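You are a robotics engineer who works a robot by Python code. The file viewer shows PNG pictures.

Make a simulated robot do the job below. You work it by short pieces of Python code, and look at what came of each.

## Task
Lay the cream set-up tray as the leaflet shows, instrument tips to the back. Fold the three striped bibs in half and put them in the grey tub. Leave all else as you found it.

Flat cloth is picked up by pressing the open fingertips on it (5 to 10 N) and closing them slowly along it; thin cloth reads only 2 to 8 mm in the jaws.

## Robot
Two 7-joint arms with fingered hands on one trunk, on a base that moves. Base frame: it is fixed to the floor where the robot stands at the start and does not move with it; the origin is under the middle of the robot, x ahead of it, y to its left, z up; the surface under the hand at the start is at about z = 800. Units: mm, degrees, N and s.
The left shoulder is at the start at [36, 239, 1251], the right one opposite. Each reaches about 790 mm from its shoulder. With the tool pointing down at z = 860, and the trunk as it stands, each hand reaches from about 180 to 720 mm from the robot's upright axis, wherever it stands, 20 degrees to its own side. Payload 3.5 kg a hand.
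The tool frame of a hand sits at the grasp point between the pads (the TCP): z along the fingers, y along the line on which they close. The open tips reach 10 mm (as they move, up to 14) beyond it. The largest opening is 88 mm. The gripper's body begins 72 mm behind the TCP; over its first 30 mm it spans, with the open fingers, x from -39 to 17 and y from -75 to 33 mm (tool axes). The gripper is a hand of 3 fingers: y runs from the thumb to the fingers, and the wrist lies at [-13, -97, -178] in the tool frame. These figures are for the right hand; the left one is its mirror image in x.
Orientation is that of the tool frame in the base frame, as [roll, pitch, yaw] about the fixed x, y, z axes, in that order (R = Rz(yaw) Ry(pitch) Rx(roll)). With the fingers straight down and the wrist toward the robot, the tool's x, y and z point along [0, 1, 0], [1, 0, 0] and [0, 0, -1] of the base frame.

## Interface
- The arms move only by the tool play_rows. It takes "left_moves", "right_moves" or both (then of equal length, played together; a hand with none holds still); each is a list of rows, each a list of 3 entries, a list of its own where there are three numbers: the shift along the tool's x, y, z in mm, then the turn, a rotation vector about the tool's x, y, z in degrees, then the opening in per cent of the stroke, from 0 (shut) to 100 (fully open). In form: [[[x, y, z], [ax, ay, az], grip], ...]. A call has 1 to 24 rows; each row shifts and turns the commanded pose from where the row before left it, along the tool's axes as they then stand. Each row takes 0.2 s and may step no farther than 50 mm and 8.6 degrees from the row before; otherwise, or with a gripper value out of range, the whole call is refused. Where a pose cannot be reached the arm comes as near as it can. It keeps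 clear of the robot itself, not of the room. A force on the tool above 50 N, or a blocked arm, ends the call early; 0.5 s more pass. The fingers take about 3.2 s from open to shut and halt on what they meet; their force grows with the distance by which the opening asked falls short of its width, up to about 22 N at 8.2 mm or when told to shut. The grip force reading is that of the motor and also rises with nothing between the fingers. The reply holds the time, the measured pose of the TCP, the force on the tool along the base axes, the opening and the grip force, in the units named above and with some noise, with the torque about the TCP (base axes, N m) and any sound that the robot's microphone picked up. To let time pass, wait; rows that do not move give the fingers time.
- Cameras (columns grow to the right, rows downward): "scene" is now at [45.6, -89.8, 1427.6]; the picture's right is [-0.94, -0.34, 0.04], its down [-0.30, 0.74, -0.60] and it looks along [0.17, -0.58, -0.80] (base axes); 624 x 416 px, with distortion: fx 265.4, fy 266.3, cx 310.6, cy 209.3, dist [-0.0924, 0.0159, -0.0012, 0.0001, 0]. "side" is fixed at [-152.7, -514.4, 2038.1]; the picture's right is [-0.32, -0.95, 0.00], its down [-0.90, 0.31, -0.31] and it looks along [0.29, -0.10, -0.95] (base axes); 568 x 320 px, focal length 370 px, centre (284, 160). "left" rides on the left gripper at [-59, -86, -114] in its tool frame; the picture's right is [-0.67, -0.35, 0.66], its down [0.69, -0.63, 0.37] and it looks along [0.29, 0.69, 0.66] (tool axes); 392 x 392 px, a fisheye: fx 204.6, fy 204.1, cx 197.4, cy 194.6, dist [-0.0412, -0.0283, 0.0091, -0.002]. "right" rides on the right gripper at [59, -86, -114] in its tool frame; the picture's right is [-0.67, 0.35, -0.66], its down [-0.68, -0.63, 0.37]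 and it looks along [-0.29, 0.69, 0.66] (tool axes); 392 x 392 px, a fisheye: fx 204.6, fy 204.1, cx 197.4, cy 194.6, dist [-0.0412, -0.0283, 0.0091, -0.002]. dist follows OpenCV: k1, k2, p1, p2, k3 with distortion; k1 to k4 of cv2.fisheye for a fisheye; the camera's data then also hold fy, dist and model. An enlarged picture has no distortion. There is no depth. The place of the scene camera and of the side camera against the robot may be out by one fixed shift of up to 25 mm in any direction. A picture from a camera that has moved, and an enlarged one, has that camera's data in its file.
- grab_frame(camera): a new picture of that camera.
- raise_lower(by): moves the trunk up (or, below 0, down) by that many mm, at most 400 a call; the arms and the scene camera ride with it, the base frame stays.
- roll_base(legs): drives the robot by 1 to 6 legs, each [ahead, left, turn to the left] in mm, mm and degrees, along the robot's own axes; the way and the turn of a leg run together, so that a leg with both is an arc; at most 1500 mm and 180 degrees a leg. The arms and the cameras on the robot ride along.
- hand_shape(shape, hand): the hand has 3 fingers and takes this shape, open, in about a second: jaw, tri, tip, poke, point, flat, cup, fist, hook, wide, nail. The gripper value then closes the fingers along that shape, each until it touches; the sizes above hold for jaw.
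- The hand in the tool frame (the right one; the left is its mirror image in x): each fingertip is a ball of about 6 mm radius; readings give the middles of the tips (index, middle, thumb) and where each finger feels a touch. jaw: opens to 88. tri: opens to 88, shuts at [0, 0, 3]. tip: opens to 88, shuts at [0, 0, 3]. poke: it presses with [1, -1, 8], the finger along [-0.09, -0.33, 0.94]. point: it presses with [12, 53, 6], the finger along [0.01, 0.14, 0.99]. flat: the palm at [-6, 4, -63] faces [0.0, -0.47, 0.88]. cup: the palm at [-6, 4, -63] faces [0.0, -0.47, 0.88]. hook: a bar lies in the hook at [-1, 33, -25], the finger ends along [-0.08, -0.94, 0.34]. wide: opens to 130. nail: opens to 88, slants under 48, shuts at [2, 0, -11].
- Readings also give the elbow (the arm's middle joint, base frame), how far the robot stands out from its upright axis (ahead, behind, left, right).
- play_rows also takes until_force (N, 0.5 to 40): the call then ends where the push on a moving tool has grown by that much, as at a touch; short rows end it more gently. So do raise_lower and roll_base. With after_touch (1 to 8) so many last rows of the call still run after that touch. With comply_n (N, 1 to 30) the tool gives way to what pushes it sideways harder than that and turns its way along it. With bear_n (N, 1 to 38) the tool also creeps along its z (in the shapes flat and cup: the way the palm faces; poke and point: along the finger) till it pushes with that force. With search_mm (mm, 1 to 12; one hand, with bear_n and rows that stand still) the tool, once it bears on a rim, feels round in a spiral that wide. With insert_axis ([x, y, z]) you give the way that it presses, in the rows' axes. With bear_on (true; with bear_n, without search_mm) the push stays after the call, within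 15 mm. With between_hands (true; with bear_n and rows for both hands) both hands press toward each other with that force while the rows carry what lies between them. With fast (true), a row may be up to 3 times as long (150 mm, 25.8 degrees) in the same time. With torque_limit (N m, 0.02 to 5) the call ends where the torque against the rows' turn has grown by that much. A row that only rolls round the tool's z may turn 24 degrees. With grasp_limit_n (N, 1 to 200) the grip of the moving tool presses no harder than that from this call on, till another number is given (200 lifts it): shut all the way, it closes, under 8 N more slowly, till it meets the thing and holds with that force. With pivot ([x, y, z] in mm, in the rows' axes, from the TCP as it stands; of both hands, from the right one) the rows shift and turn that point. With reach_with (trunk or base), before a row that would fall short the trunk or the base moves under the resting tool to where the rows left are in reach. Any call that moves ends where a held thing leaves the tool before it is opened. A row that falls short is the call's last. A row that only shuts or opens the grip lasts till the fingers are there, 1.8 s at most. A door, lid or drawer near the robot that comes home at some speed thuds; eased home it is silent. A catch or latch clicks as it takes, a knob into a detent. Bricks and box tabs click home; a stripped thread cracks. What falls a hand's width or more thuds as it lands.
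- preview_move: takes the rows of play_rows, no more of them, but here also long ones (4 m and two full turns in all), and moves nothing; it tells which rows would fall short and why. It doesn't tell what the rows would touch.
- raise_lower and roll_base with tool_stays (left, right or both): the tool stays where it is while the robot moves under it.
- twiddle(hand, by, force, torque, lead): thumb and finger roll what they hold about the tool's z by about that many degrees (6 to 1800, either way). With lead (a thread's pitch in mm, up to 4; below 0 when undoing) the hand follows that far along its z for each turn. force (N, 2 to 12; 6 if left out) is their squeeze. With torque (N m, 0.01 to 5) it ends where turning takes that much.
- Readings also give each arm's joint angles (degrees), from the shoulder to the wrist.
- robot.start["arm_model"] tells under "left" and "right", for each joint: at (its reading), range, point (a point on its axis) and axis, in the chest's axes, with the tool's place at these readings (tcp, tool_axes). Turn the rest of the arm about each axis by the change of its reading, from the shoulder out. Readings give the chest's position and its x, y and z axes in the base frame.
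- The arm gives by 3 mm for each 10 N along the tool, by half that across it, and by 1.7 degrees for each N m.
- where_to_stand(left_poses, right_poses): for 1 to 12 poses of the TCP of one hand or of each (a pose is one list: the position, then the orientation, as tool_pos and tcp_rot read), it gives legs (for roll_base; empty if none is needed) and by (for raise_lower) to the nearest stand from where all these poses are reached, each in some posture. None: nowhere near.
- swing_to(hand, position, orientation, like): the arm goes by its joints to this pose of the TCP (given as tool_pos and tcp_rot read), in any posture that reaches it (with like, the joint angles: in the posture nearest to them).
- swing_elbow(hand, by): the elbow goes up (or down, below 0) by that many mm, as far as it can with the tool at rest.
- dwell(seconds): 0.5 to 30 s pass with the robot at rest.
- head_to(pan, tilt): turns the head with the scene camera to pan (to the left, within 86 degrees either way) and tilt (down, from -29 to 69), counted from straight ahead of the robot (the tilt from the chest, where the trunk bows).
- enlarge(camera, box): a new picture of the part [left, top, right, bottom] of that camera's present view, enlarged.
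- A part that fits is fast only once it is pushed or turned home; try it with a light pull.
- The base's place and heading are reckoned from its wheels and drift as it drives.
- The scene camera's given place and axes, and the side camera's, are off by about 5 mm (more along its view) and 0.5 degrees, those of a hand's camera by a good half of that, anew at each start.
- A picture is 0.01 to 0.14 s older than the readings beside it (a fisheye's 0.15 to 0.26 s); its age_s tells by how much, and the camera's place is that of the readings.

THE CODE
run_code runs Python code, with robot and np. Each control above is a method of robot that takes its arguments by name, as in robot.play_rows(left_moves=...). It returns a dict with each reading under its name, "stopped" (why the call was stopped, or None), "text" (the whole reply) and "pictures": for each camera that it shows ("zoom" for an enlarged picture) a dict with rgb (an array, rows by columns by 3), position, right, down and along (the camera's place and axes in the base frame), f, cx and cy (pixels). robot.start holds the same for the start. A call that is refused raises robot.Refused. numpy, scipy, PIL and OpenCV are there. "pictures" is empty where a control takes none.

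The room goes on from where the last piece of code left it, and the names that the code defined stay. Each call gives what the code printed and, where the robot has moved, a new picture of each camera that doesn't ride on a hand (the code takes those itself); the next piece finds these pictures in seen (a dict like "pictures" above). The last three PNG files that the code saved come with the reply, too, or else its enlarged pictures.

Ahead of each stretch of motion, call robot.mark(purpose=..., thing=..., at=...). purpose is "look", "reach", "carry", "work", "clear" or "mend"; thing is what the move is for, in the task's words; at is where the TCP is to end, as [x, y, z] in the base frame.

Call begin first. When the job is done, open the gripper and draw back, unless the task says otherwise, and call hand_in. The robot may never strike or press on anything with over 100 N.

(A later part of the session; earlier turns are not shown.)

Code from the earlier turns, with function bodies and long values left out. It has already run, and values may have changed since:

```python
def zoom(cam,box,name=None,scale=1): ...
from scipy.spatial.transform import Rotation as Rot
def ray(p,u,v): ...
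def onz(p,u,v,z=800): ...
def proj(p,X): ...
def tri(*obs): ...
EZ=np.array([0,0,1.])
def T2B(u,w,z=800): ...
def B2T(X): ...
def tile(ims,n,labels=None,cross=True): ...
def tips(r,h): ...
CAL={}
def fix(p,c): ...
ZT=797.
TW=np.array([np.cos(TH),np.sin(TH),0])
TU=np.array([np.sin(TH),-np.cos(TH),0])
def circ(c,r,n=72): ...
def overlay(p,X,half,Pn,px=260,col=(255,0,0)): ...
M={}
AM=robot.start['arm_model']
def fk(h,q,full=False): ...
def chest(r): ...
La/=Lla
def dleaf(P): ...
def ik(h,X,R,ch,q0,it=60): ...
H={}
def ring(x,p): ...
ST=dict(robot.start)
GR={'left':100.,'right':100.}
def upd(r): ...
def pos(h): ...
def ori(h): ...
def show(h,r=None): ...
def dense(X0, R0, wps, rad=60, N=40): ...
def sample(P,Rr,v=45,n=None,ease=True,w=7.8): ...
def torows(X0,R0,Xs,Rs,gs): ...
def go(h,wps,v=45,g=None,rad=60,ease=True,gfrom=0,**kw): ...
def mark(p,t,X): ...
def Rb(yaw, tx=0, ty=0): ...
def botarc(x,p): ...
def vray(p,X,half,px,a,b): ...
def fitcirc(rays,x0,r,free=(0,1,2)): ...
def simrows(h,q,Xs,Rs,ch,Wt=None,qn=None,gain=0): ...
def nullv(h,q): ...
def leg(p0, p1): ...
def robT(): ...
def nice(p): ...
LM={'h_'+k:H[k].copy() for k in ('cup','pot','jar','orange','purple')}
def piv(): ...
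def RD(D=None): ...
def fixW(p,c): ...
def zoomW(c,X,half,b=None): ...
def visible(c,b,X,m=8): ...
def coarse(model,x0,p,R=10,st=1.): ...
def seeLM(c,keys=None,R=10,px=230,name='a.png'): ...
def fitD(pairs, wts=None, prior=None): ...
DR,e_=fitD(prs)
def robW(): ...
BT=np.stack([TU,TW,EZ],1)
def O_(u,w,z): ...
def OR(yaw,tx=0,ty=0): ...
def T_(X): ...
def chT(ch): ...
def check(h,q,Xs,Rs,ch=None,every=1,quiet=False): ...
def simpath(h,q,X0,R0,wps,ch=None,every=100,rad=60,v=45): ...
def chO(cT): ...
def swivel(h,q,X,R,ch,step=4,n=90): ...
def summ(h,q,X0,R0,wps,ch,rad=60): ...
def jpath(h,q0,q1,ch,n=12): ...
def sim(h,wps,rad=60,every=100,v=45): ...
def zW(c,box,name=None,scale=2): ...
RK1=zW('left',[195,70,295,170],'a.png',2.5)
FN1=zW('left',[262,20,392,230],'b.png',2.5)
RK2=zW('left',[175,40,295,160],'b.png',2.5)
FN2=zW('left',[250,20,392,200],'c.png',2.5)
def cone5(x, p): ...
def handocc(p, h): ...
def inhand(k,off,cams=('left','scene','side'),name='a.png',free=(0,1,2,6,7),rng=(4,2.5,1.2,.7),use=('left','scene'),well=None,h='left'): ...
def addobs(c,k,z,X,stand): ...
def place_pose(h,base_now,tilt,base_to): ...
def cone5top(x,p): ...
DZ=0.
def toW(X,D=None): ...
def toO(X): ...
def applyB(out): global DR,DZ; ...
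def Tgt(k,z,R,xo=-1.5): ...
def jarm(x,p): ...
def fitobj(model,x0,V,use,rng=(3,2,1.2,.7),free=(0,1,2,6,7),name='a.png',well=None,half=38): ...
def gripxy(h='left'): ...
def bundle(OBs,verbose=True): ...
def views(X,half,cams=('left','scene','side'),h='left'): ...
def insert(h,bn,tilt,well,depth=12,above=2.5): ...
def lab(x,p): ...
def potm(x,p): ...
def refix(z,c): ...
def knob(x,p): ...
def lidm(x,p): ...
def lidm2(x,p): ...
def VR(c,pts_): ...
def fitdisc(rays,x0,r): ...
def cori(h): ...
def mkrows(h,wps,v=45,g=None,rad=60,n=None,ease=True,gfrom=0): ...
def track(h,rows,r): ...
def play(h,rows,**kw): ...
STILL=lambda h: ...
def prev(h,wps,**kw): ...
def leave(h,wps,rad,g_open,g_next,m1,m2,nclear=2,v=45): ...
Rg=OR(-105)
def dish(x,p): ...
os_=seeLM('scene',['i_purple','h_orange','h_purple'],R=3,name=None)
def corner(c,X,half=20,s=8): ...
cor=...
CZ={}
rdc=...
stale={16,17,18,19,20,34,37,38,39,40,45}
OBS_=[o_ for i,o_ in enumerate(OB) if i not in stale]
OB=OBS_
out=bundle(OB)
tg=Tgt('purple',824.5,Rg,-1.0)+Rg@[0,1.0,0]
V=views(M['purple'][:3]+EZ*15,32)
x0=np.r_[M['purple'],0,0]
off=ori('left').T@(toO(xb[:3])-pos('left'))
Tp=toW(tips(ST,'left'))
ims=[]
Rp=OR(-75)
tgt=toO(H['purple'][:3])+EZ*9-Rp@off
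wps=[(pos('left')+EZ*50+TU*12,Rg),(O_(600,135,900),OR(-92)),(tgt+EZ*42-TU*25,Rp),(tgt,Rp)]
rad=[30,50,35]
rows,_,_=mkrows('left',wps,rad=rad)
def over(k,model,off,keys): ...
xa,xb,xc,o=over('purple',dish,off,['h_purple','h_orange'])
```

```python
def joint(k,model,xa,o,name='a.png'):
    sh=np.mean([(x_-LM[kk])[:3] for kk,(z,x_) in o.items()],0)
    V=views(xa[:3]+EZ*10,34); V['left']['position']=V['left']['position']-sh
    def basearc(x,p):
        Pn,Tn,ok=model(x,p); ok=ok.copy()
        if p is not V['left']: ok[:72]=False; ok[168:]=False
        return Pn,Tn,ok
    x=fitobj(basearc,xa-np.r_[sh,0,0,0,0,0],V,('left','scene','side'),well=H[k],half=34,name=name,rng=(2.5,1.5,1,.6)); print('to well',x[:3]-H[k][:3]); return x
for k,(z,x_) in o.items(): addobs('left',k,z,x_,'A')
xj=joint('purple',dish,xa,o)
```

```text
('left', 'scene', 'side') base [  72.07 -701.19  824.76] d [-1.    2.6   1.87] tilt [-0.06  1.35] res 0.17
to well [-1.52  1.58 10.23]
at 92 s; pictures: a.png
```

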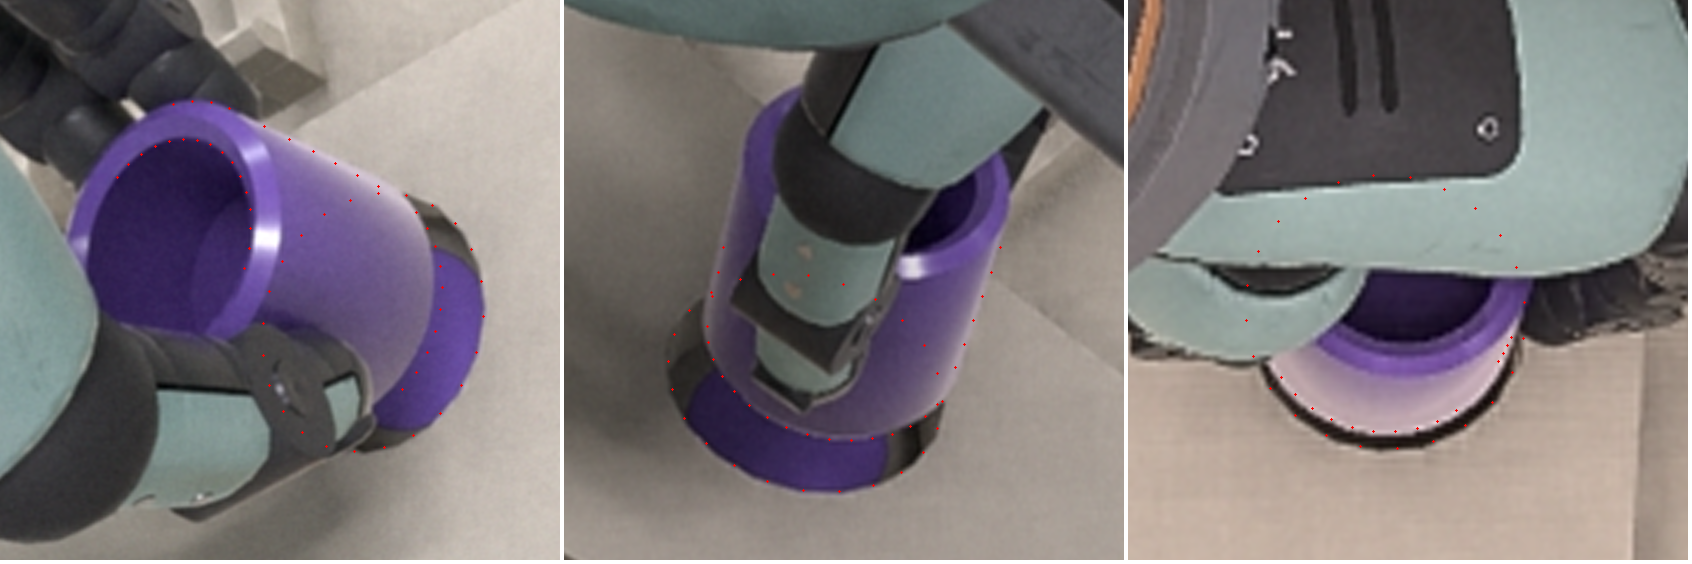

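```python
def insert(h,bn,tilt,well,depth=12,above=2.5):
    X1,R1=place_pose(h,bn,tilt,np.r_[well[:2],well[2]+above]); R1=R1@ori(h).T@cori(h)
    r=go(h,[(X1,R1)],v=6,ease=False)
    e=X1-pos(h); print('   left to go',e)
    X2=X1-EZ*1.5; X3=X1-EZ*(above+depth)
    rows=torows(pos(h),cori(h),[X2]+[X2+(X3-X2)*t for t in (.25,.5,.75,1)],[cori(h)]*5,[GR[h]]*5)
    r=play(h,rows,until_force=5); print('   base at deck %+.1f'%(pos(h)[2]-X1[2]+above),pos(h)-X3); return r
r=insert('left',H['purple'][:3]+[-1.4,0.7,9.8],(-0.6,1.2),H['purple'],depth=12)
V=views(H['purple'][:3]+EZ*5,34)
tile([overlay(V[c],H['purple'][:3]+EZ*5,34,circ(H['purple'][:3],17.3,24)[0],560) for c in V],3,None,False).save('a.png')
```

```text
left t 92.6 stop None pos [  75.7 -702.   844.2] rot [-179.1, -1.2, -8.1] F [-1.5, 1.3, -1.0] gap 25.0 gf 8.5 q [49.2, 35.6, -43.0, 93.4, 53.2, -91.4, 78.1] elbow [329.1, -440.0, 997.0] chest [2.8, -125.5, 1167.0]
   {'left_touch': [[-3.5, 15.0, 2.7], [7.4, 15.4, 3.2], [-0.1, -16.1, 2.0]], "left joints allow a turn about the tool's z of": [120.0, -100.0]}
   left to go [ 0.07  0.23 -0.81]
left t 94.5 stop stopped in row 5 (left hand): the force on the tool changed by as much as was asked; the commanded pose now lies on the row's line, as far along as the tool got pos [  75.7 -701.6  830.3] rot [-179.1, -1.3, -8.2] F [-0.2, 1.4, 3.1] gap 25.0 gf 7.7 q [48.3, 35.0, -43.8, 91.9, 51.1, -89.0, 77.3] elbow [328.0, -436.0, 992.0] chest [2.8, -125.0, 1167.0]
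   {'left_touch': [[-2.9, 13.9, 3.2], [7.3, 14.5, 3.5], [-0.3, -16.1, 2.2]], "left joints allow a turn about the tool's z of": [120.0, -100.0], 'stopped in row 5 (left hand)': "the force on the tool changed by as much as was asked; the commanded pose now lies on the row's line, as far along as the tool got"}
   base at deck -10.6 [-0.07  0.17  1.41]
at 94 s; pictures: scene, side, a.png
```

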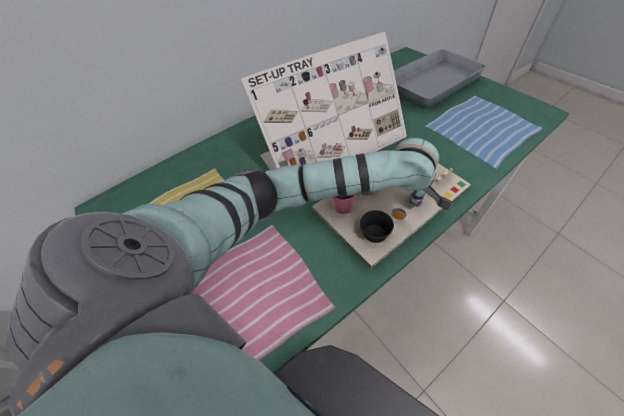

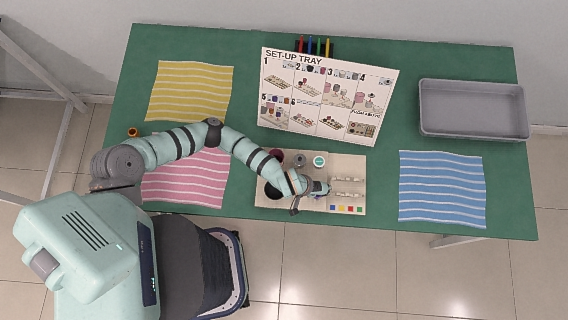

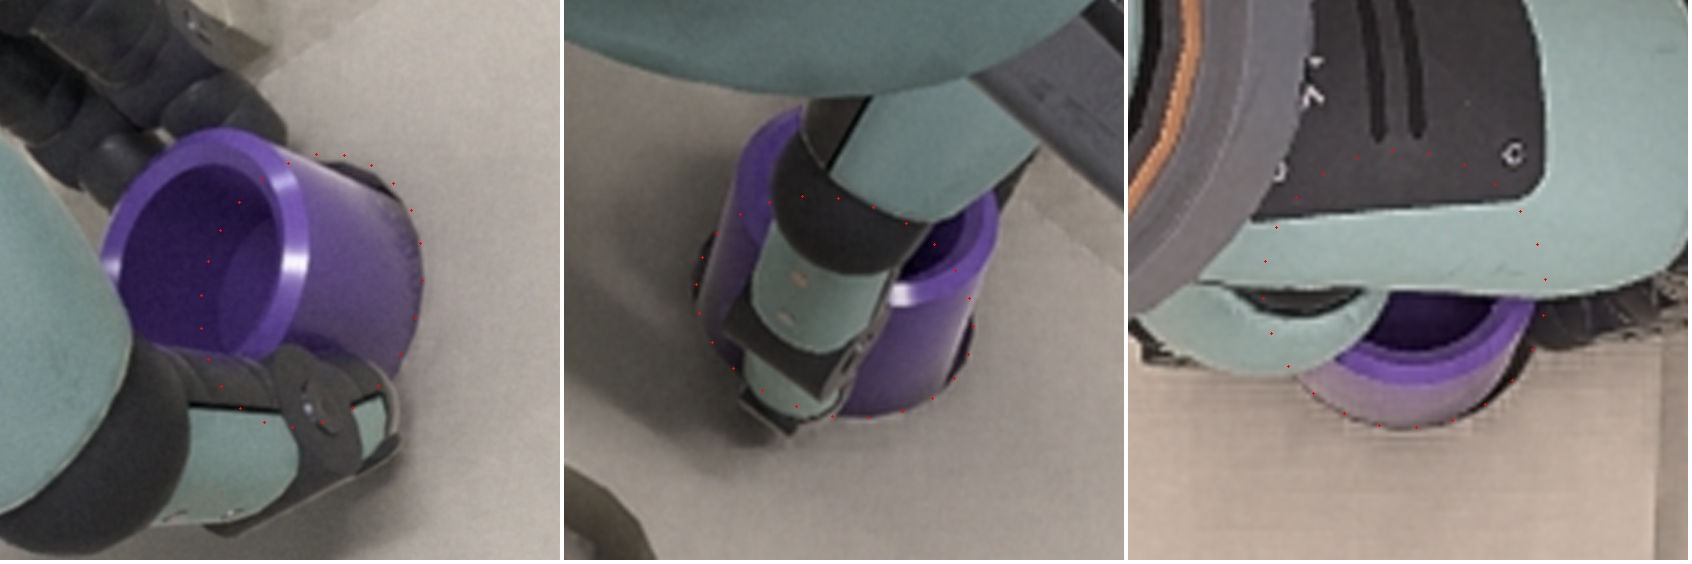

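```python
out=bundle(OB,False); applyB(out); print(DR,DZ,CAL['left']['dpl'])
for yw in (-80,-60,-40):
    print('yaw',yw)
    Rg=OR(yw); pre=Tgt('orange',852,Rg)
    wps=[(pos('left')+EZ*65,OR(-75)),(O_(600,200,900),OR(-75)),(O_(440,330,880),OR(-70)),(O_(260,370,870),OR((yw-70)/2)),(pre+EZ*12+TW*20+TU*15,Rg),(pre,Rg)]; rad=[25,70,90,90,15]
    q,X,R=sim('left',wps,rad,every=4); prev('left',wps,rad=rad)
    w2=[(pre+EZ*15+TW*15+TU*10,Rg),(O_(260,370,880),OR((yw-70)/2)),(O_(440,330,900),OR(-70)),(O_(600,180,915),OR(-55)),(O_(709,94,895),OR(-30)),(O_(709,94,852),OR(-30))]
    simpath('left',q,X,R,w2)
```

```text
[-0.62 -1.41 -0.19] -0.4086392082137482 [ 1.81 -0.27 -5.06]
yaw -80
0 tcp [770.  95. 850.] q [ 49.  35. -43.  94.  53. -92.  78.] elb [431. 226. 997.] leaf 173 low 148 lim 50 err 0.0
4 tcp [652. 168. 898.] q [ 33.  58. -30. 122.  65. -96.  82.] elb [ 318.  308. 1025.] leaf 180 low 176 lim 22 err 0.0
8 tcp [510. 273. 889.] q [-17.  85.   3. 132.  61. -60.  69.] elb [ 145.  332. 1135.] leaf 98 low 220 lim 12 err 0.0
12 tcp [351. 350. 875.] q [-68.  71.  38. 125.  75. -31.  20.] elb [  14.  256. 1189.] leaf 163 low 206 lim -2 err 0.0
16 tcp [181. 320. 866.] q [-80.  41.  42. 121. 122. -41. -48.] elb [ -69.  115. 1186.] leaf 331 low 197 lim -14 err 0.0
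19 tcp [111. 266. 852.] q [-82.  25.  40. 120. 130. -52. -65.] elb [ -79.   31. 1175.] leaf 406 low 183 lim -16 err 0.0
   min leaf 87, arm over table 148, joint margin -16, err 0.0
20 rows: in reach
0 tcp [122. 279. 862.] q [-82.  28.  42. 121. 130. -51. -62.] elb [ -79.   46. 1181.] leaf 394 low 193 lim -16 err 0.0
18 tcp [709.  94. 852.] q [-64. 187.  43.  92.  96. -63. 154.] elb [ 505.  115. 1258.] leaf 205 low 183 lim -40 err 0.0
   min leaf 96, arm over table 183, joint margin -40, err 0.0
yaw -60
0 tcp [770.  95. 850.] q [ 49.  35. -43.  94.  53. -92.  78.] elb [431. 226. 997.] leaf 173 low 148 lim 50 err 0.0
4 tcp [653. 167. 898.] q [ 33.  58. -30. 122.  65. -96.  82.] elb [ 318.  308. 1025.] leaf 180 low 176 lim 22 err 0.0
8 tcp [510. 273. 889.] q [-16.  85.   3. 132.  61. -60.  69.] elb [ 145.  332. 1135.] leaf 98 low 220 lim 12 err 0.0
12 tcp [351. 350. 875.] q [-65.  68.  37. 127.  69. -36.  31.] elb [   8.  250. 1175.] leaf 163 low 206 lim 1 err 0.0
16 tcp [182. 321. 866.] q [-88.  47.  37. 127. 106. -18. -29.] elb [ -60.  129. 1232.] leaf 333 low 197 lim -22 err 0.0
19 tcp [112. 266. 852.] q [-87.  25.  35. 126. 117. -31. -50.] elb [ -78.   19. 1200.] leaf 408 low 183 lim -21 err 0.0
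   min leaf 87, arm over table 148, joint margin -23, err 0.0
20 rows: in reach
0 tcp [123. 279. 862.] q [-88.  28.  37. 127. 116. -29. -46.] elb [ -77.   37. 1210.] leaf 396 low 193 lim -22 err 0.0
18 tcp [709.  94. 852.] q [-64. 188.  42.  92.  96. -62. 154.] elb [ 506.  112. 1260.] leaf 205 low 183 lim -41 err 0.0
   min leaf 96, arm over table 183, joint margin -41, err 0.0
yaw -40
0 tcp [770.  95. 850.] q [ 49.  35. -43.  94.  53. -92.  78.] elb [431. 226. 997.] leaf 173 low 148 lim 50 err 0.0
4 tcp [653. 167. 898.] q [ 33.  58. -30. 122.  65. -96.  82.] elb [ 318.  308. 1025.] leaf 180 low 176 lim 22 err 0.0
8 tcp [510. 273. 889.] q [-16.  85.   3. 132.  61. -60.  69.] elb [ 146.  333. 1135.] leaf 98 low 220 lim 12 err 0.0
12 tcp [352. 350. 875.] q [-62.  66.  37. 129.  64. -41.  40.] elb [   3.  245. 1161.] leaf 163 low 206 lim 4 err 0.0
16 tcp [182. 321. 866.] q [-84.  40.  38. 132.  63. -25.  24.] elb [ -71.  101. 1205.] leaf 336 low 197 lim -18 err 0.0
19 tcp [112. 266. 852.] q [-93.  30.  28. 132.  60. -11.  12.] elb [ -74.   35. 1236.] leaf 412 low 183 lim -27 err 0.0
   min leaf 87, arm over table 148, joint margin -27, err 0.0
20 rows: in reach
0 tcp [123. 279. 862.] q [-92.  31.  32. 133.  62. -15.  15.] elb [ -74.   41. 1233.] leaf 400 low 193 lim -26 err 0.0
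18 tcp [709.  94. 852.] q [  53.   34.  -53.  101.   74. -139.  154.] elb [ 446.  218. 1004.] leaf 175 low 155 lim 18 err 0.0
   min leaf 96, arm over table 155, joint margin -26, err 0.0
at 94 s; pictures: scene, side
```

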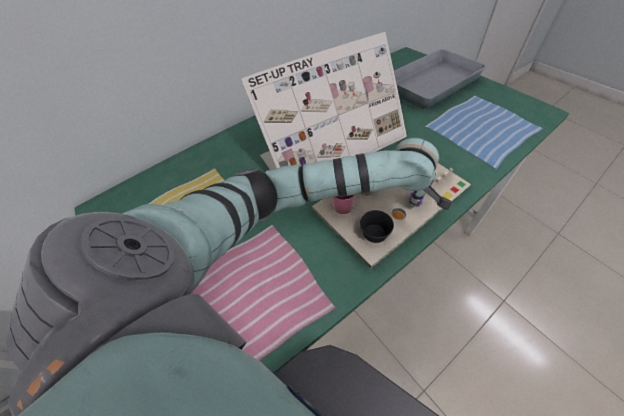

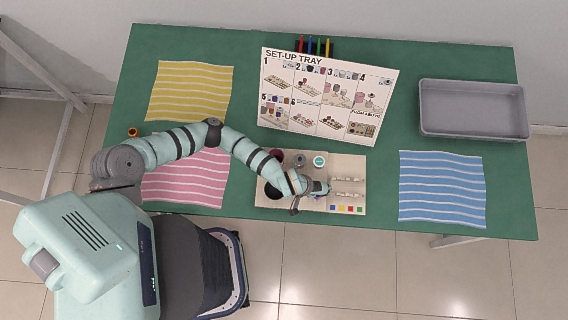

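```python
ch=chest(ST); q0=np.array(ST['left_joint angles']); res_=[]
for yw in (-70,-50,-30):
  for ym in (-55,-35,-15):
    for y2 in (-40,-20,0):
        Rg=OR(yw); pre=Tgt('orange',850,Rg)
        wps=[(pos('left')+EZ*65,OR(-70)),(O_(600,215,900),OR((ym-70)/2)),(O_(440,345,870),OR(ym)),(O_(250,385,860),OR(y2)),(pre+EZ*8+TW*20+TU*10,Rg),(pre,Rg)]
        q,X,R,m1,s1,e1=summ('left',q0,pos('left'),ori('left'),wps,ch,rad=[25,70,90,90,15])
        w2=[(pre+EZ*8+TW*20+TU*10,Rg),(O_(250,385,865),OR(y2)),(O_(440,345,885),OR(ym)),(O_(600,215,912),OR(-45)),(O_(709,94,895),OR(-35)),(O_(709,94,852),OR(-35))]
        q2,X,R,m2,s2,e2=summ('left',q,X,R,w2,ch)
        print(yw,ym,y2,q.round(),e1.round(),m1.round(),'|',q2.round(),m2.round())
```

```text
-70 -55 -40 [-105.   61.   20.  121.   36.   27.    9.] [ -17.  173. 1304.] [ 71. 147. -40.] | [  51.   34.  -50.  103.   69. -135.  145.] [ 75. 146. -40.]
-70 -55 -20 [-103.   57.   22.  122.   24.   24.   21.] [ -30.  155. 1297.] [ 71. 147. -38.] | [  51.   34.  -50.  103.   69. -135.  145.] [ 75. 147. -38.]
-70 -55 0 [-102.   54.   23.  122.   15.   22.   30.] [ -38.  143. 1291.] [ 71. 147. -36.] | [  51.   34.  -50.  103.   69. -135.  145.] [ 75. 146. -36.]
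-70 -35 -40 [-103.   58.   22.  122.   26.   24.   19.] [ -28.  158. 1298.] [ 70. 147. -38.] | [  51.   34.  -50.  103.   69. -135.  145.] [ 75. 146. -38.]
-70 -35 -20 [-102.   54.   23.  122.   16.   22.   29.] [ -37.  145. 1292.] [ 71. 146. -36.] | [  51.   34.  -50.  103.   69. -135.  145.] [ 77. 146. -36.]
-70 -35 0 [-101.   52.   24.  122.    7.   21.   38.] [ -43.  134. 1286.] [ 71. 147. -35.] | [  51.   34.  -50.  103.   69. -135.  145.] [ 76. 146. -35.]
-70 -15 -40 [-103.   57.   22.  122.   24.   23.   21.] [ -31.  154. 1297.] [ 72. 147. -38.] | [  50.   33.  -49.  103.   68. -136.  144.] [ 77. 142. -38.]
-70 -15 -20 [-102.   54.   23.  122.   14.   22.   30.] [ -38.  143. 1291.] [ 72. 146. -36.] | [  50.   33.  -49.  103.   68. -136.  144.] [ 79. 142. -36.]
-70 -15 0 [-100.   51.   24.  122.    5.   21.   39.] [ -44.  133. 1285.] [ 72. 147. -35.] | [  50.   33.  -49.  103.   68. -136.  144.] [ 78. 142. -35.]
-50 -55 -40 [-99.  44.  24. 128.  44.   5.  19.] [ -59.   95. 1274.] [ 72. 146. -33.] | [  51.   35.  -51.  103.   69. -135.  145.] [ 75. 148. -32.]
-50 -55 -20 [-98.  43.  24. 128.  32.   5.  31.] [ -60.   90. 1271.] [ 71. 147. -32.] | [  51.   34.  -50.  103.   69. -135.  145.] [ 75. 147. -32.]
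-50 -55 0 [-98.  42.  24. 128.  21.   4.  42.] [ -62.   87. 1269.] [ 71. 147. -32.] | [  51.   34.  -50.  103.   69. -135.  145.] [ 75. 147. -32.]
-50 -35 -40 [-98.  43.  24. 128.  34.   5.  29.] [ -60.   91. 1272.] [ 71. 146. -33.] | [  51.   34.  -50.  103.   69. -135.  145.] [ 76. 147. -32.]
-50 -35 -20 [-98.  42.  24. 128.  24.   4.  40.] [ -61.   88. 1270.] [ 70. 147. -32.] | [  51.   34.  -50.  103.   69. -135.  145.] [ 75. 147. -32.]
-50 -35 0 [-98.  41.  25. 128.  13.   4.  50.] [ -62.   85. 1268.] [ 70. 147. -32.] | [  51.   34.  -50.  103.   69. -135.  145.] [ 75. 147. -32.]
-50 -15 -40 [-98.  42.  24. 128.  31.   4.  32.] [ -60.   90. 1271.] [ 72. 146. -32.] | [  50.   34.  -49.  103.   68. -135.  144.] [ 78. 143. -32.]
-50 -15 -20 [-98.  42.  24. 128.  21.   4.  42.] [ -61.   87. 1269.] [ 72. 147. -32.] | [  50.   34.  -49.  103.   68. -135.  144.] [ 77. 143. -32.]
-50 -15 0 [-98.  41.  25. 128.  12.   4.  51.] [ -62.   85. 1268.] [ 72. 146. -32.] | [  50.   34.  -49.  103.   68. -135.  144.] [ 79. 142. -32.]
-30 -55 -40 [-90.  24.  29. 135.  41. -21.  39.] [ -76.   11. 1213.] [ 72. 146. -24.] | [  51.   35.  -51.  103.   69. -134.  145.] [ 75. 150. -23.]
-30 -55 -20 [-92.  27.  27. 135.  32. -18.  49.] [ -75.   23. 1224.] [ 71. 147. -26.] | [  51.   35.  -51.  103.   69. -134.  145.] [ 76. 149. -25.]
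-30 -55 0 [-93.  30.  26. 135.  23. -17.  58.] [ -74.   33. 1233.] [ 71. 147. -27.] | [  51.   34.  -50.  103.   69. -135.  145.] [ 75. 148. -26.]
-30 -35 -40 [-92.  27.  28. 135.  34. -19.  47.] [ -76.   20. 1222.] [ 71. 146. -26.] | [  51.   35.  -51.  103.   69. -134.  145.] [ 76. 149. -24.]
-30 -35 -20 [-93.  29.  26. 135.  26. -17.  56.] [ -75.   31. 1231.] [ 71. 146. -27.] | [  51.   35.  -51.  103.   69. -135.  145.] [ 76. 148. -26.]
-30 -35 0 [-94.  31.  26. 135.  17. -16.  66.] [ -73.   40. 1239.] [ 71. 147. -28.] | [  51.   34.  -50.  103.   69. -135.  145.] [ 76. 147. -27.]
-30 -15 -40 [-92.  27.  27. 135.  32. -18.  49.] [ -75.   23. 1224.] [ 72. 146. -26.] | [  50.   34.  -50.  103.   68. -135.  145.] [ 78. 144. -25.]
-30 -15 -20 [-93.  30.  26. 135.  24. -17.  58.] [ -74.   32. 1233.] [ 72. 146. -27.] | [  50.   34.  -49.  103.   68. -135.  144.] [ 78. 143. -26.]
-30 -15 0 [-94.  32.  25. 135.  15. -16.  67.] [ -73.   42. 1240.] [ 72. 147. -28.] | [  50.   34.  -49.  103.   68. -135.  144.] [ 77. 143. -27.]
at 94 s; pictures: none, as the robot has not moved
```

```python
def simrows(h,q,Xs,Rs,ch,marg=4.):
    q=np.array(q,float); c,Rc=ch; out=[]; lim=AM[h]['lim']
    for X,R in zip(Xs,Rs):
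        Xl=Rc.T@(X-c); Rl=Rc.T@R
        for it in range(12):
            x,r_,Ps,As,_=fk(h,q,True); e=np.r_[Xl-x,200*Rot.from_matrix(Rl@r_.T).as_rotvec()]
            J=np.r_[np.cross(As,x-Ps).T,200*As.T]; Jp=J.T@np.linalg.inv(J@J.T+1*np.eye(6)); dq=np.degrees(Jp@e)
            if marg:
                v=np.linalg.svd(J)[2][-1]; ex=np.maximum(lim[:,0]+marg-(q+dq),0)-np.maximum((q+dq)-lim[:,1]+marg,0); ex[3]=0
                if np.abs(ex).max()>0:
                    m=np.abs(ex)>0; dq+=v*np.clip((v@ex)/((v[m]**2).sum()+.01),-5,5)
            dq*=min(1,10/np.abs(dq).max()); q=q+dq
            if np.abs(dq).max()<.01: break
        out.append(q.copy())
    return np.array(out)
Rg=OR(-45); pre=Tgt('orange',852,Rg)
wps=[(pos('left')+EZ*65,OR(-72)),(O_(600,205,900),OR(-62)),(O_(440,335,872),OR(-50)),(O_(255,365,865),OR(-42)),(pre+EZ*8+TW*20+TU*15,Rg),(pre,Rg)]; rad=[25,70,90,90,15]
q,X,R=sim('left',wps,rad,every=3); prev('left',wps,rad=rad)
w2=[(pre+EZ*8+TW*20+TU*10,Rg),(O_(255,365,870),OR(-42)),(O_(440,335,890),OR(-50)),(O_(600,195,915),OR(-45)),(O_(709,94,895),OR(-30)),(O_(709,94,852),OR(-30))]
simpath('left',q,X,R,w2,every=3);
```

```text
0 tcp [770.  95. 850.] q [ 49.  35. -43.  94.  53. -93.  79.] elb [431. 225. 996.] leaf 173 low 147 lim 50 err 0.0
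3 tcp [692. 145. 897.] q [  40.   48.  -34.  115.   63. -106.   92.] elb [ 368.  279. 1007.] leaf 181 low 158 lim 29 err 0.0
6 tcp [582. 221. 896.] q [ 18.  68. -20. 131.  64. -98.  95.] elb [ 243.  327. 1047.] leaf 136 low 198 lim 13 err 0.0
9 tcp [477. 302. 879.] q [-24.  81.   8. 133.  55. -72.  90.] elb [ 122.  322. 1124.] leaf 79 low 210 lim 11 err 0.0
12 tcp [354. 349. 869.] q [-58.  65.  32. 133.  50. -55.  72.] elb [   8.  248. 1143.] leaf 163 low 200 lim 8 err 0.0
15 tcp [223. 341. 864.] q [-62.  28.  45. 134.  70. -57.  27.] elb [ -59.   83. 1079.] leaf 294 low 195 lim 4 err 0.0
18 tcp [121. 278. 857.] q [-62.  -2.  58. 132.  95. -69. -11.] elb [ -27.  -60. 1040.] leaf 400 low 188 lim 4 err 0.0
19 tcp [112. 266. 852.] q [-62.  -5.  59. 132.  96. -71. -15.] elb [ -19.  -76. 1037.] leaf 410 low 183 lim 4 err 0.0
   min leaf 79, arm over table 147, joint margin 4, err 0.0
20 rows: in reach
0 tcp [123. 281. 857.] q [-61.  -2.  59. 132.  95. -71. -10.] elb [ -26.  -57. 1034.] leaf 398 low 187 lim 5 err 0.0
3 tcp [228. 347. 868.] q [-47.  17.  54. 134.  77. -78.  22.] elb [-21.  61. 997.] leaf 289 low 148 lim 10 err 0.0
6 tcp [355. 349. 881.] q [-31.  32.  41. 136.  69. -92.  47.] elb [ 35. 162. 968.] leaf 165 low 119 lim 8 err 0.0
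9 tcp [473. 305. 895.] q [ -11.   42.   21.  136.   65. -109.   71.] elb [132. 234. 951.] leaf 85 low 102 lim 8 err 0.0
12 tcp [570. 221. 910.] q [  14.   38.   -4.  134.   67. -137.  103.] elb [264. 240. 930.] leaf 141 low 81 lim 10 err 0.0
15 tcp [665. 135. 903.] q [  33.   19.  -19.  117.   62. -158.  128.] elb [383. 161. 917.] leaf 200 low 68 lim 6 err 0.0
18 tcp [709.  94. 852.] q [  40.   18.  -31.  100.   53. -145.  135.] elb [415. 151. 932.] leaf 205 low 83 lim 19 err 0.0
   min leaf 85, arm over table 68, joint margin 5, err 0.0
at 94 s; pictures: scene, side
```

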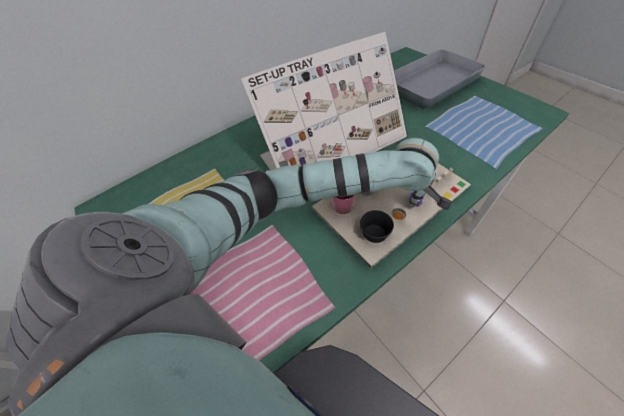

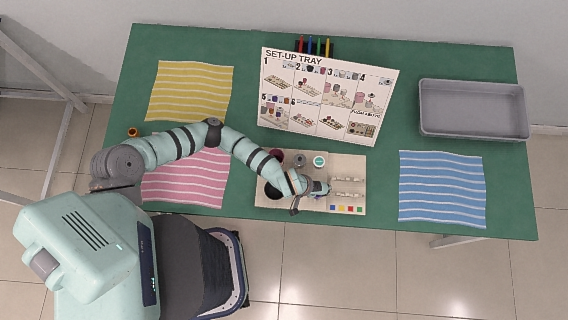

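```python
wps[0]=(pos('left')+EZ*68,OR(-72)); wps[1]=(O_(590,210,905),OR(-62))
r=leave('left',wps,rad,50,58,'purple dish',('orange dish',Tgt('orange',824.5,Rg)))
print(T_(ST['left_elbow']))
o=seeLM('left',['i_orange'],R=6,name='a.png',px=400)
vs={c:zoomW(c,H['purple'][:3]+EZ*8,34) for c in ('scene','side')}
def dishtop(x,p):
    Pn,Tn,ok=dish(x,p); ok=ok.copy(); ok[72:144]=False; return Pn,Tn,ok
xq=fitobj(dishtop,np.r_[H['purple'][:2],803.5,M['purple'][3:],0,0],vs,('scene','side'),free=(0,1,2),name='b.png',half=34)
```

```text
left t 95.8 stop None pos [  75.8 -701.8  829.6] rot [-179.1, -1.3, -8.2] F [-0.2, 0.9, 1.3] gap 43.2 gf 0.1 q [48.2, 35.0, -43.8, 91.9, 51.0, -88.9, 77.3] elbow [328.0, -436.0, 992.0] chest [2.8, -125.4, 1167.0]
   {'left_mean force': [-0.19, 1.07, 2.01], 'right_mean force': [0.64, 0.67, -0.21], "left joints allow a turn about the tool's z of": [120.0, -100.0]}
left t 101.1 stop None pos [ 488.9 -160.5  850.1] rot [179.9, 0.5, 22.2] F [-0.2, 2.4, -0.5] gap 50.4 gf 0.0 q [-66.3, -2.6, 54.5, 131.3, 96.0, -64.3, -16.1] elbow [235.0, 101.0, 1059.0] chest [3.4, -122.4, 1167.0]
   {"left joints allow a turn about the tool's z of": [240.0, -10.0]}
[ -31.03  -72.11 1058.59]
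left i_orange [-3.42 -2.66] 1.56 0.07
('scene', 'side') base [  73.72 -701.93  803.01] d [-0.02  0.73 -0.49] tilt [0. 0.] res 0.1
at 101 s; pictures: scene, side, b.png
```

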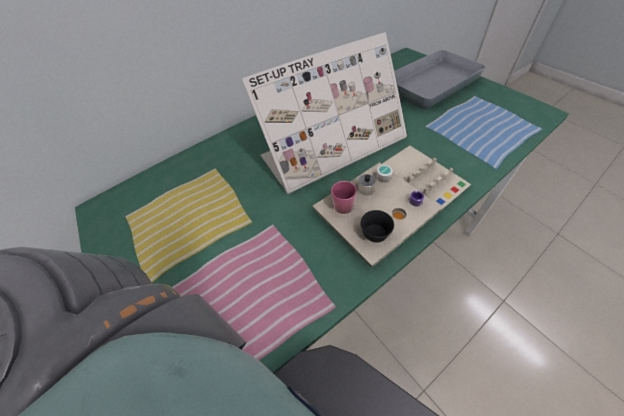

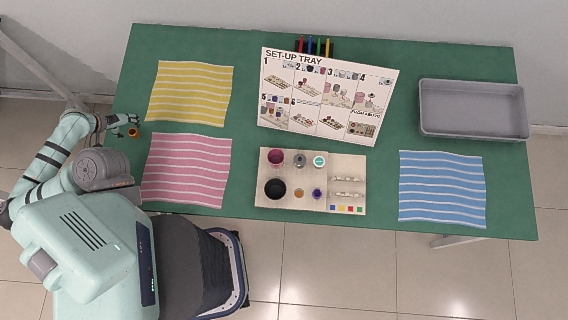

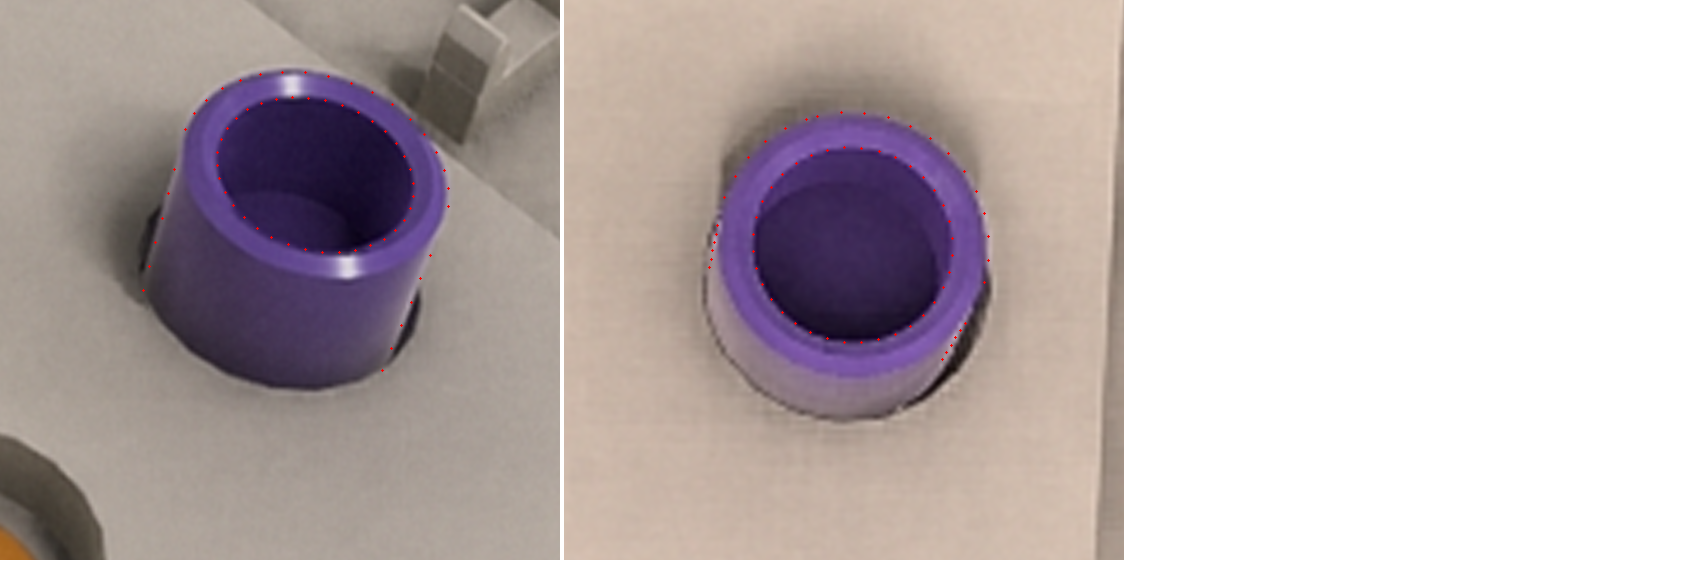

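```python
Xo=o['i_orange'][1][:3].copy()
tg=toO(np.r_[Xo[:2],824.5])+Rg@[-1.2,0.6,0]
prev('left',[(tg,Rg)],v=18)
rows,_,_=mkrows('left',[(tg,Rg)],v=18)
r=play('left',rows+[[[0,0,0],[0,0,0],18]]*2,grasp_limit_n=8)
print(ST['left_fingertips'],T_(pos('left')),gripxy())
V=views(np.r_[Xo[:2],812],32,cams=('left','side')); x0=np.r_[Xo[:2],797,M['orange'][3:],0,0]
xa=fitobj(dish,x0,V,('left',),half=32)
off=ori('left').T@(toO(xa[:3])-pos('left')); print(off)
```

```text
3 rows: in reach
left t 103.4 stop None pos [ 487.9 -166.2  824.9] rot [179.9, 0.0, 22.2] F [-0.8, 0.9, 0.5] gap 26.2 gf 8.4 q [-65.9, -1.4, 49.2, 129.1, 90.6, -58.6, -17.9] elbow [240.0, 100.0, 1056.0] chest [3.5, -122.3, 1167.5]
   {'left_mean force': [-0.8, 0.85, 0.43], 'left_touch': [[-3.6, 14.2, 3.4], [8.9, 14.9, 3.1], [0.8, -15.1, 2.1]], 'right_mean force': [1.09, -0.23, -0.93], "left joints allow a turn about the tool's z of": [240.0, -10.0]}
[[-4.5, 17.4, 3.2], [9.8, 19.0, 2.7], [0.1, -19.6, 1.9]] [116.26 265.02 824.49] (array([ 1.38, -0.24]), array([ 4.71, -0.24]))
('left',) base [ 489.41 -169.36  797.02] d [ 1.46 -1.64  0.02] tilt [-1.81 -0.78] res 0.06
[ 2.08  0.94 27.47]
at 103 s; pictures: scene, side, a.png
```

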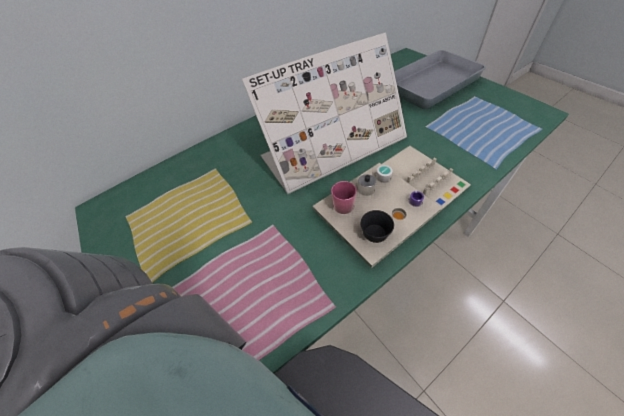

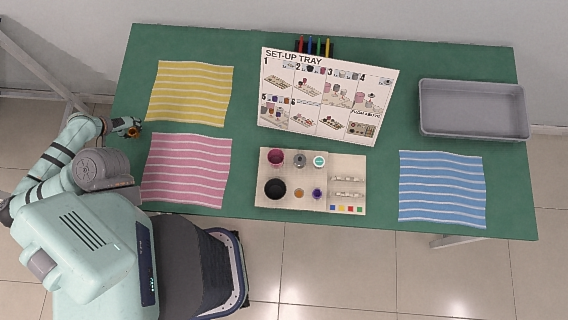

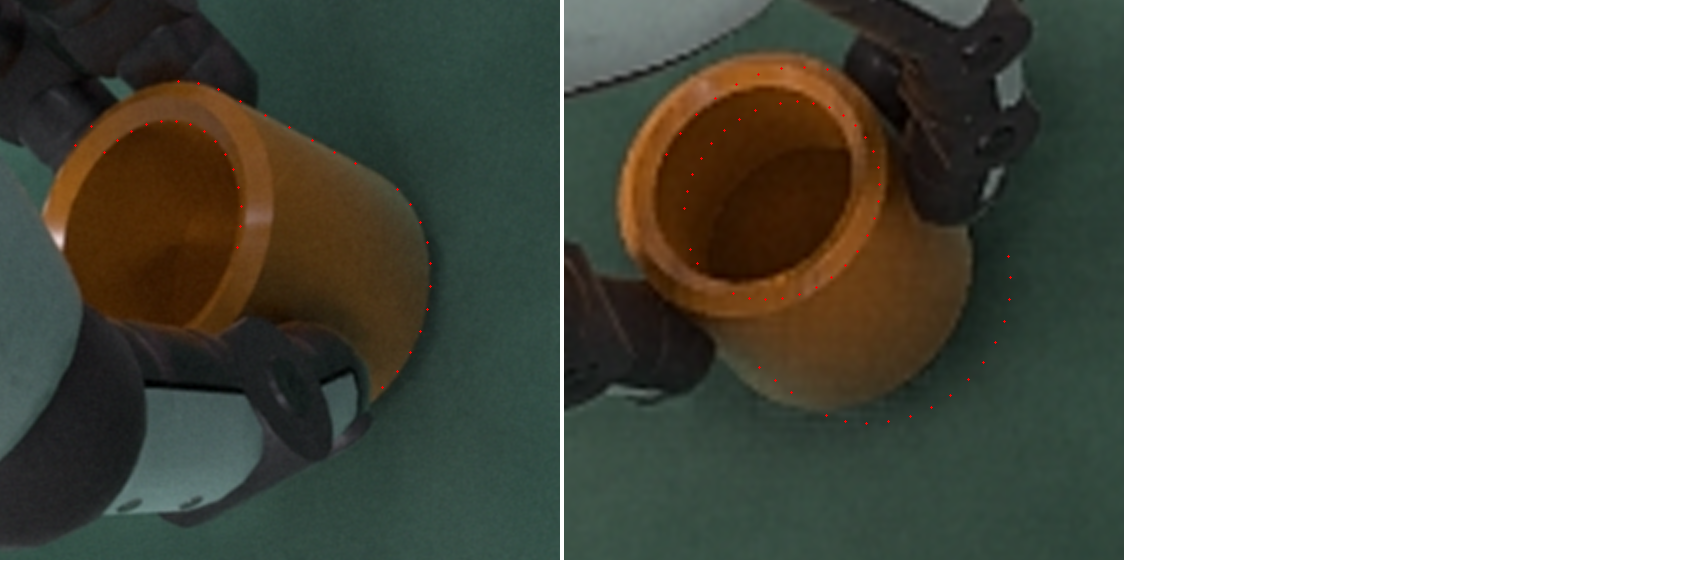

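```python
import functools
simrows.__defaults__=(0.3,)
Rp=OR(-42); tgt=toO(H['orange'][:3])+EZ*9-Rp@off
wps=[(pos('left')+EZ*35+TW*15+TU*10,Rg),(O_(255,365,872),OR(-45)),(O_(440,335,893),OR(-52)),(O_(585,195,920),OR(-52)),(tgt+EZ*45-TU*10+TW*8,Rp),(tgt,Rp)]; rad=[20,90,90,60,30]
sim('left',wps,rad,every=3); r=prev('left',wps,rad=rad)
if not any('short' in k for k in r):
    mark('carry','orange dish',tgt-EZ*20)
    rows,_,_=mkrows('left',wps,rad=rad); r=play('left',rows+STILL('left'))
    xa,xb,xc,o=over('orange',dish,off,['h_orange'])
    xj=joint('orange',dish,xa,o)
```

```text
0 tcp [121. 273. 842.] q [-66.  -0.  52. 131.  91. -61. -13.] elb [ -38.  -60. 1056.] leaf 399 low 173 lim 0 err 0.0
3 tcp [220. 338. 869.] q [-54.  20.  51. 134.  78. -70.  19.] elb [ -43.   60. 1030.] leaf 297 low 181 lim 10 err 0.0
6 tcp [348. 350. 883.] q [-37.  37.  41. 135.  69. -84.  46.] elb [ 13. 174. 999.] leaf 171 low 150 lim 9 err 0.0
9 tcp [467. 303. 899.] q [ -15.   50.   20.  136.   66. -101.   71.] elb [111. 256. 985.] leaf 92 low 136 lim 8 err 0.0
12 tcp [563. 216. 915.] q [  14.   50.   -7.  136.   70. -126.  102.] elb [245. 281. 972.] leaf 149 low 123 lim 8 err 0.0
15 tcp [662. 132. 904.] q [  36.   33.  -27.  119.   68. -145.  125.] elb [376. 222. 953.] leaf 191 low 104 lim 19 err 0.0
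18 tcp [710.  93. 851.] q [  42.   28.  -39.  103.   55. -131.  125.] elb [412. 194. 956.] leaf 188 low 107 lim 33 err 0.0
   min leaf 92, arm over table 104, joint margin 0, err 0.0
19 rows: in reach
left t 108.2 stop None pos [  98.5 -646.4  852.7] rot [-179.8, 0.0, 25.0] F [-1.0, 0.8, -0.2] gap 25.3 gf 8.0 q [38.8, 23.9, -33.2, 104.3, 51.3, -132.7, 120.2] elbow [294.0, -398.0, 940.0] chest [2.8, -125.0, 1167.7]
   {'left_touch': [[-4.1, 12.9, 3.7], [9.1, 14.0, 3.0], [0.4, -15.4, 2.0]], "left joints allow a turn about the tool's z of": [320.0, -50.0]}
('left',) base [  98.21 -646.46  825.29] d [-0.15  1.54  0.47] tilt [-1.22 -0.8 ] res 0.08
('scene', 'side') base [  96.48 -644.56  826.98] d [-1.88  3.45  2.16] tilt [1.37 2.86] res 0.15
('left', 'scene', 'side') base [  97.93 -645.97  825.64] d [-0.42  2.04  0.82] tilt [-0.66 -0.17] res 0.18
to well: left [ 0.93  0.72 10.43] scene+side [-0.8   2.63 12.11] all [ 0.65  1.22 10.78]
left h_orange [ 0.64 -0.03] 1.13 0.11
('left', 'scene', 'side') base [  97.06 -645.12  826.78] d [-0.51  1.31  1.49] tilt [-0.28 -1.54] res 0.12
to well [-0.22  2.07 11.92]
at 108 s; pictures: scene, side, b.png, a.png
```

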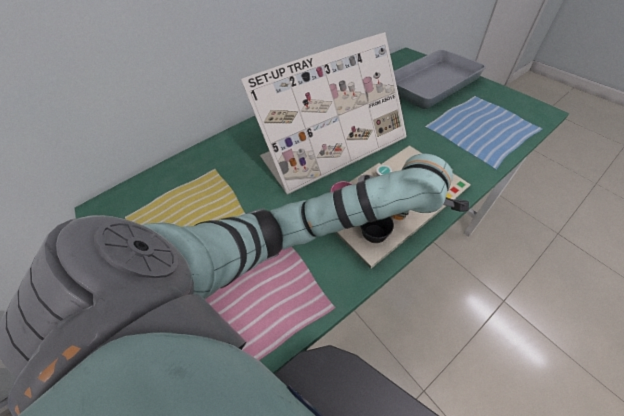

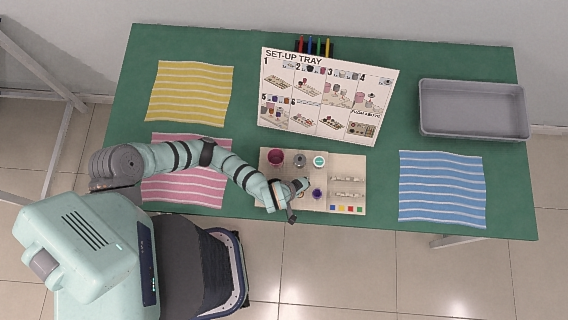

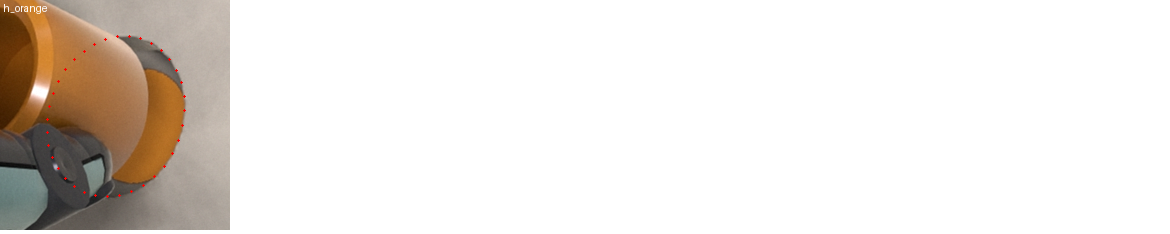

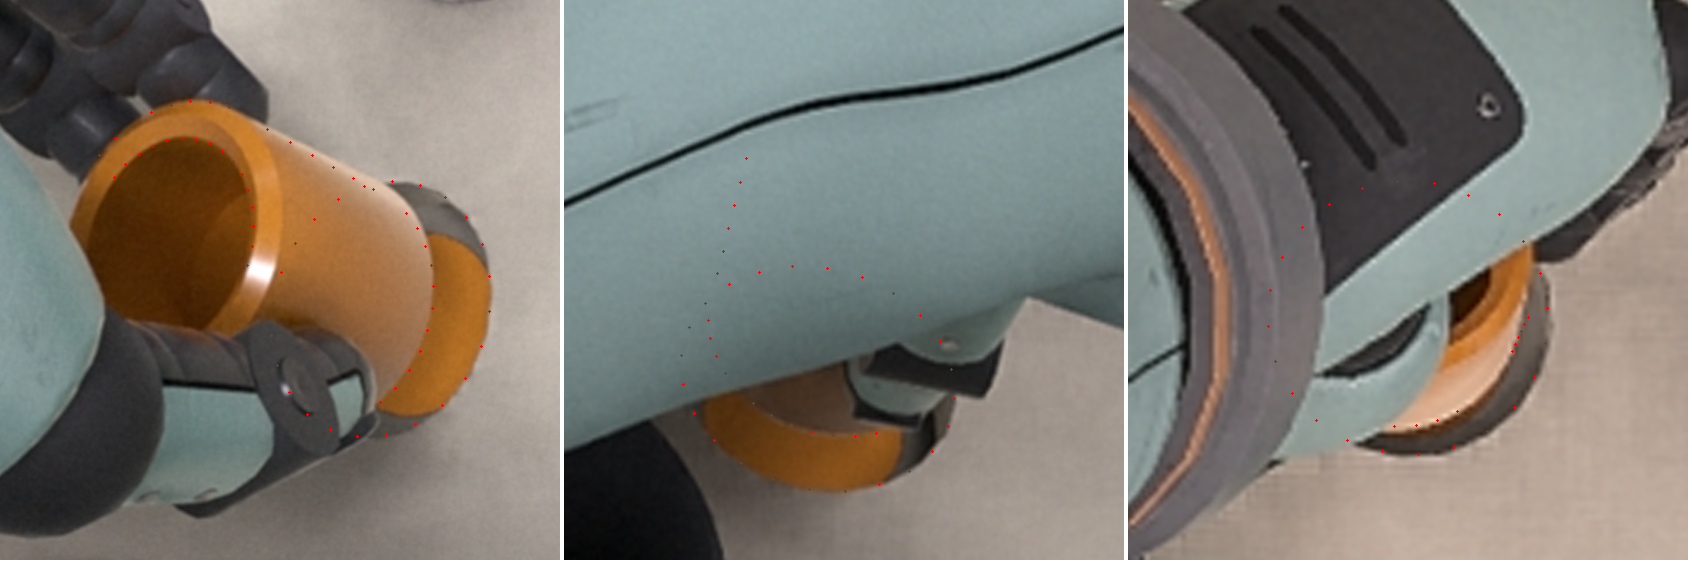

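```python
r=insert('left',H['orange'][:3]+[0,1.7,11.3],(-0.6,-1.0),H['orange'],depth=12.3)
V=views(H['orange'][:3]+EZ*5,34)
tile([overlay(V[c],H['orange'][:3]+EZ*5,34,circ(H['orange'][:3],17.3,24)[0],560) for c in V],3,None,False).save('a.png')
# rack and fins from the stored hand pictures
K1,K2,F1,F2=[refix(z,'left') for z in (RK1,RK2,FN1,FN2)]
ZR=fix(zoom('side',[268,22,362,75]),'side')
def sidept(a,b): return (ZR,*proj(ZR,T2B(740-120+a/5,650+90-b/5,ZT+25))[0])
butt={'red':((302,146),(81,824),(121,845)),'blue':((472,151),(110,703),(147,753)),'green':((642,155),(138,589),(172,668)),'yellow':((812,160),(163,483),(195,589))}
neck={'red':((537,688),(447,710)),'blue':((555,537),(470,596)),'green':((571,397),(486,491)),'yellow':((588,269),(502,397))}
tipp={'red':((786,592),(636,618)),'blue':((794,435),(647,497)),'green':((795,310),(654,404)),'yellow':((810,134),(671,272))}
for k in butt:
    s_,a,b=butt[k]; X,e_=tri(sidept(*s_),(K2,b[0]/2.5,b[1]/2.5)); X3,e3=tri(sidept(*s_),(K1,a[0]/2.5,a[1]/2.5))
    zz_=X[2]; n=onz(K2,neck[k][1][0]/2.5,neck[k][1][1]/2.5,zz_); t=onz(K2,tipp[k][1][0]/2.5,tipp[k][1][1]/2.5,zz_)
    print(k,'butt',B2T(X),e_,B2T(X3),'neck',B2T(n),'tip',B2T(t))
print('plate',[B2T(onz(K2,a/2.5,b/2.5,ZT+4)) for a,b in [(165,932),(468,848),(535,403)]])
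print('fin1 foot',B2T(onz(F2,405/2.5,750/2.5,800)),B2T(onz(F2,979/2.5,620/2.5,800)),'fin2',B2T(onz(F2,443/2.5,323/2.5,800)),'foot',B2T(onz(F2,343/2.5,973/2.5,800)))
f0=onz(F2,405/2.5,750/2.5,800); nrm=BT@La
for p,(a,b) in ((F2,(681,2)),(F1,(828,2))):
    o_,d=ray(p,a/2.5,b/2.5); print('fin edge',B2T(o_+d*((f0-o_)@nrm)/(d@nrm)))
```

```text
left t 108.9 stop None pos [  98.8 -648.5  844.1] rot [-179.1, 0.8, 25.1] F [-0.4, 1.3, 0.4] gap 25.3 gf 8.3 q [38.6, 24.7, -33.7, 103.3, 50.5, -129.4, 119.3] elbow [298.0, -397.0, 941.0] chest [2.8, -125.1, 1167.7]
   {'left_touch': [[-4.2, 13.3, 3.0], [8.7, 13.6, 3.0], [1.0, -15.3, 1.6]], "left joints allow a turn about the tool's z of": [320.0, -60.0]}
   left to go [ 0.16  0.13 -0.21]
left t 110.3 stop None pos [  98.5 -648.5  829.9] rot [-179.1, 0.8, 25.0] F [-0.1, 1.4, 2.6] gap 25.3 gf 7.8 q [38.1, 25.2, -35.4, 101.7, 48.2, -125.4, 118.4] elbow [301.0, -395.0, 940.0] chest [2.6, -124.6, 1167.7]
   {'left_touch': [[-3.8, 12.3, 2.2], [9.4, 14.3, 3.8], [1.5, -15.8, 1.9]], "left joints allow a turn about the tool's z of": [320.0, -60.0]}
   base at deck -11.5 [-0.46 -0.13  0.81]
red butt [680.5  713.31 818.18] [0.3, 0.3] [680.39 710.53 822.45] neck [678.47 602.92 818.18] tip [681.46 561.48 818.18]
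blue butt [714.61 711.81 818.7 ] [0.4, 0.4] [714.39 709.72 822.14] neck [711.39 600.62 818.7 ] tip [714.2  560.56 818.7 ]
green butt [748.75 710.7  818.74] [0.6, 0.6] [748.44 708.82 821.93] neck [746.01 600.14 818.74] tip [742.57 560.26 818.74]
yellow butt [782.84 709.68 818.63] [0.7, 0.7] [782.46 708.16 821.52] neck [779.71 599.25 818.63] tip [785.94 558.23 818.63]
plate [array([657.3 , 703.82, 801.  ]), array([652.61, 603.65, 801.  ]), array([800.65, 599.96, 801.  ])]
fin1 foot [648.57 503.22 800.  ] [636.87 413.38 800.  ] fin2 [901.58 472.33 800.  ] foot [566.23 523.94 800.  ]
fin edge [644.6  470.29 919.76]
fin edge [643.3  459.57 958.89]
at 110 s; pictures: scene, side, a.png
```

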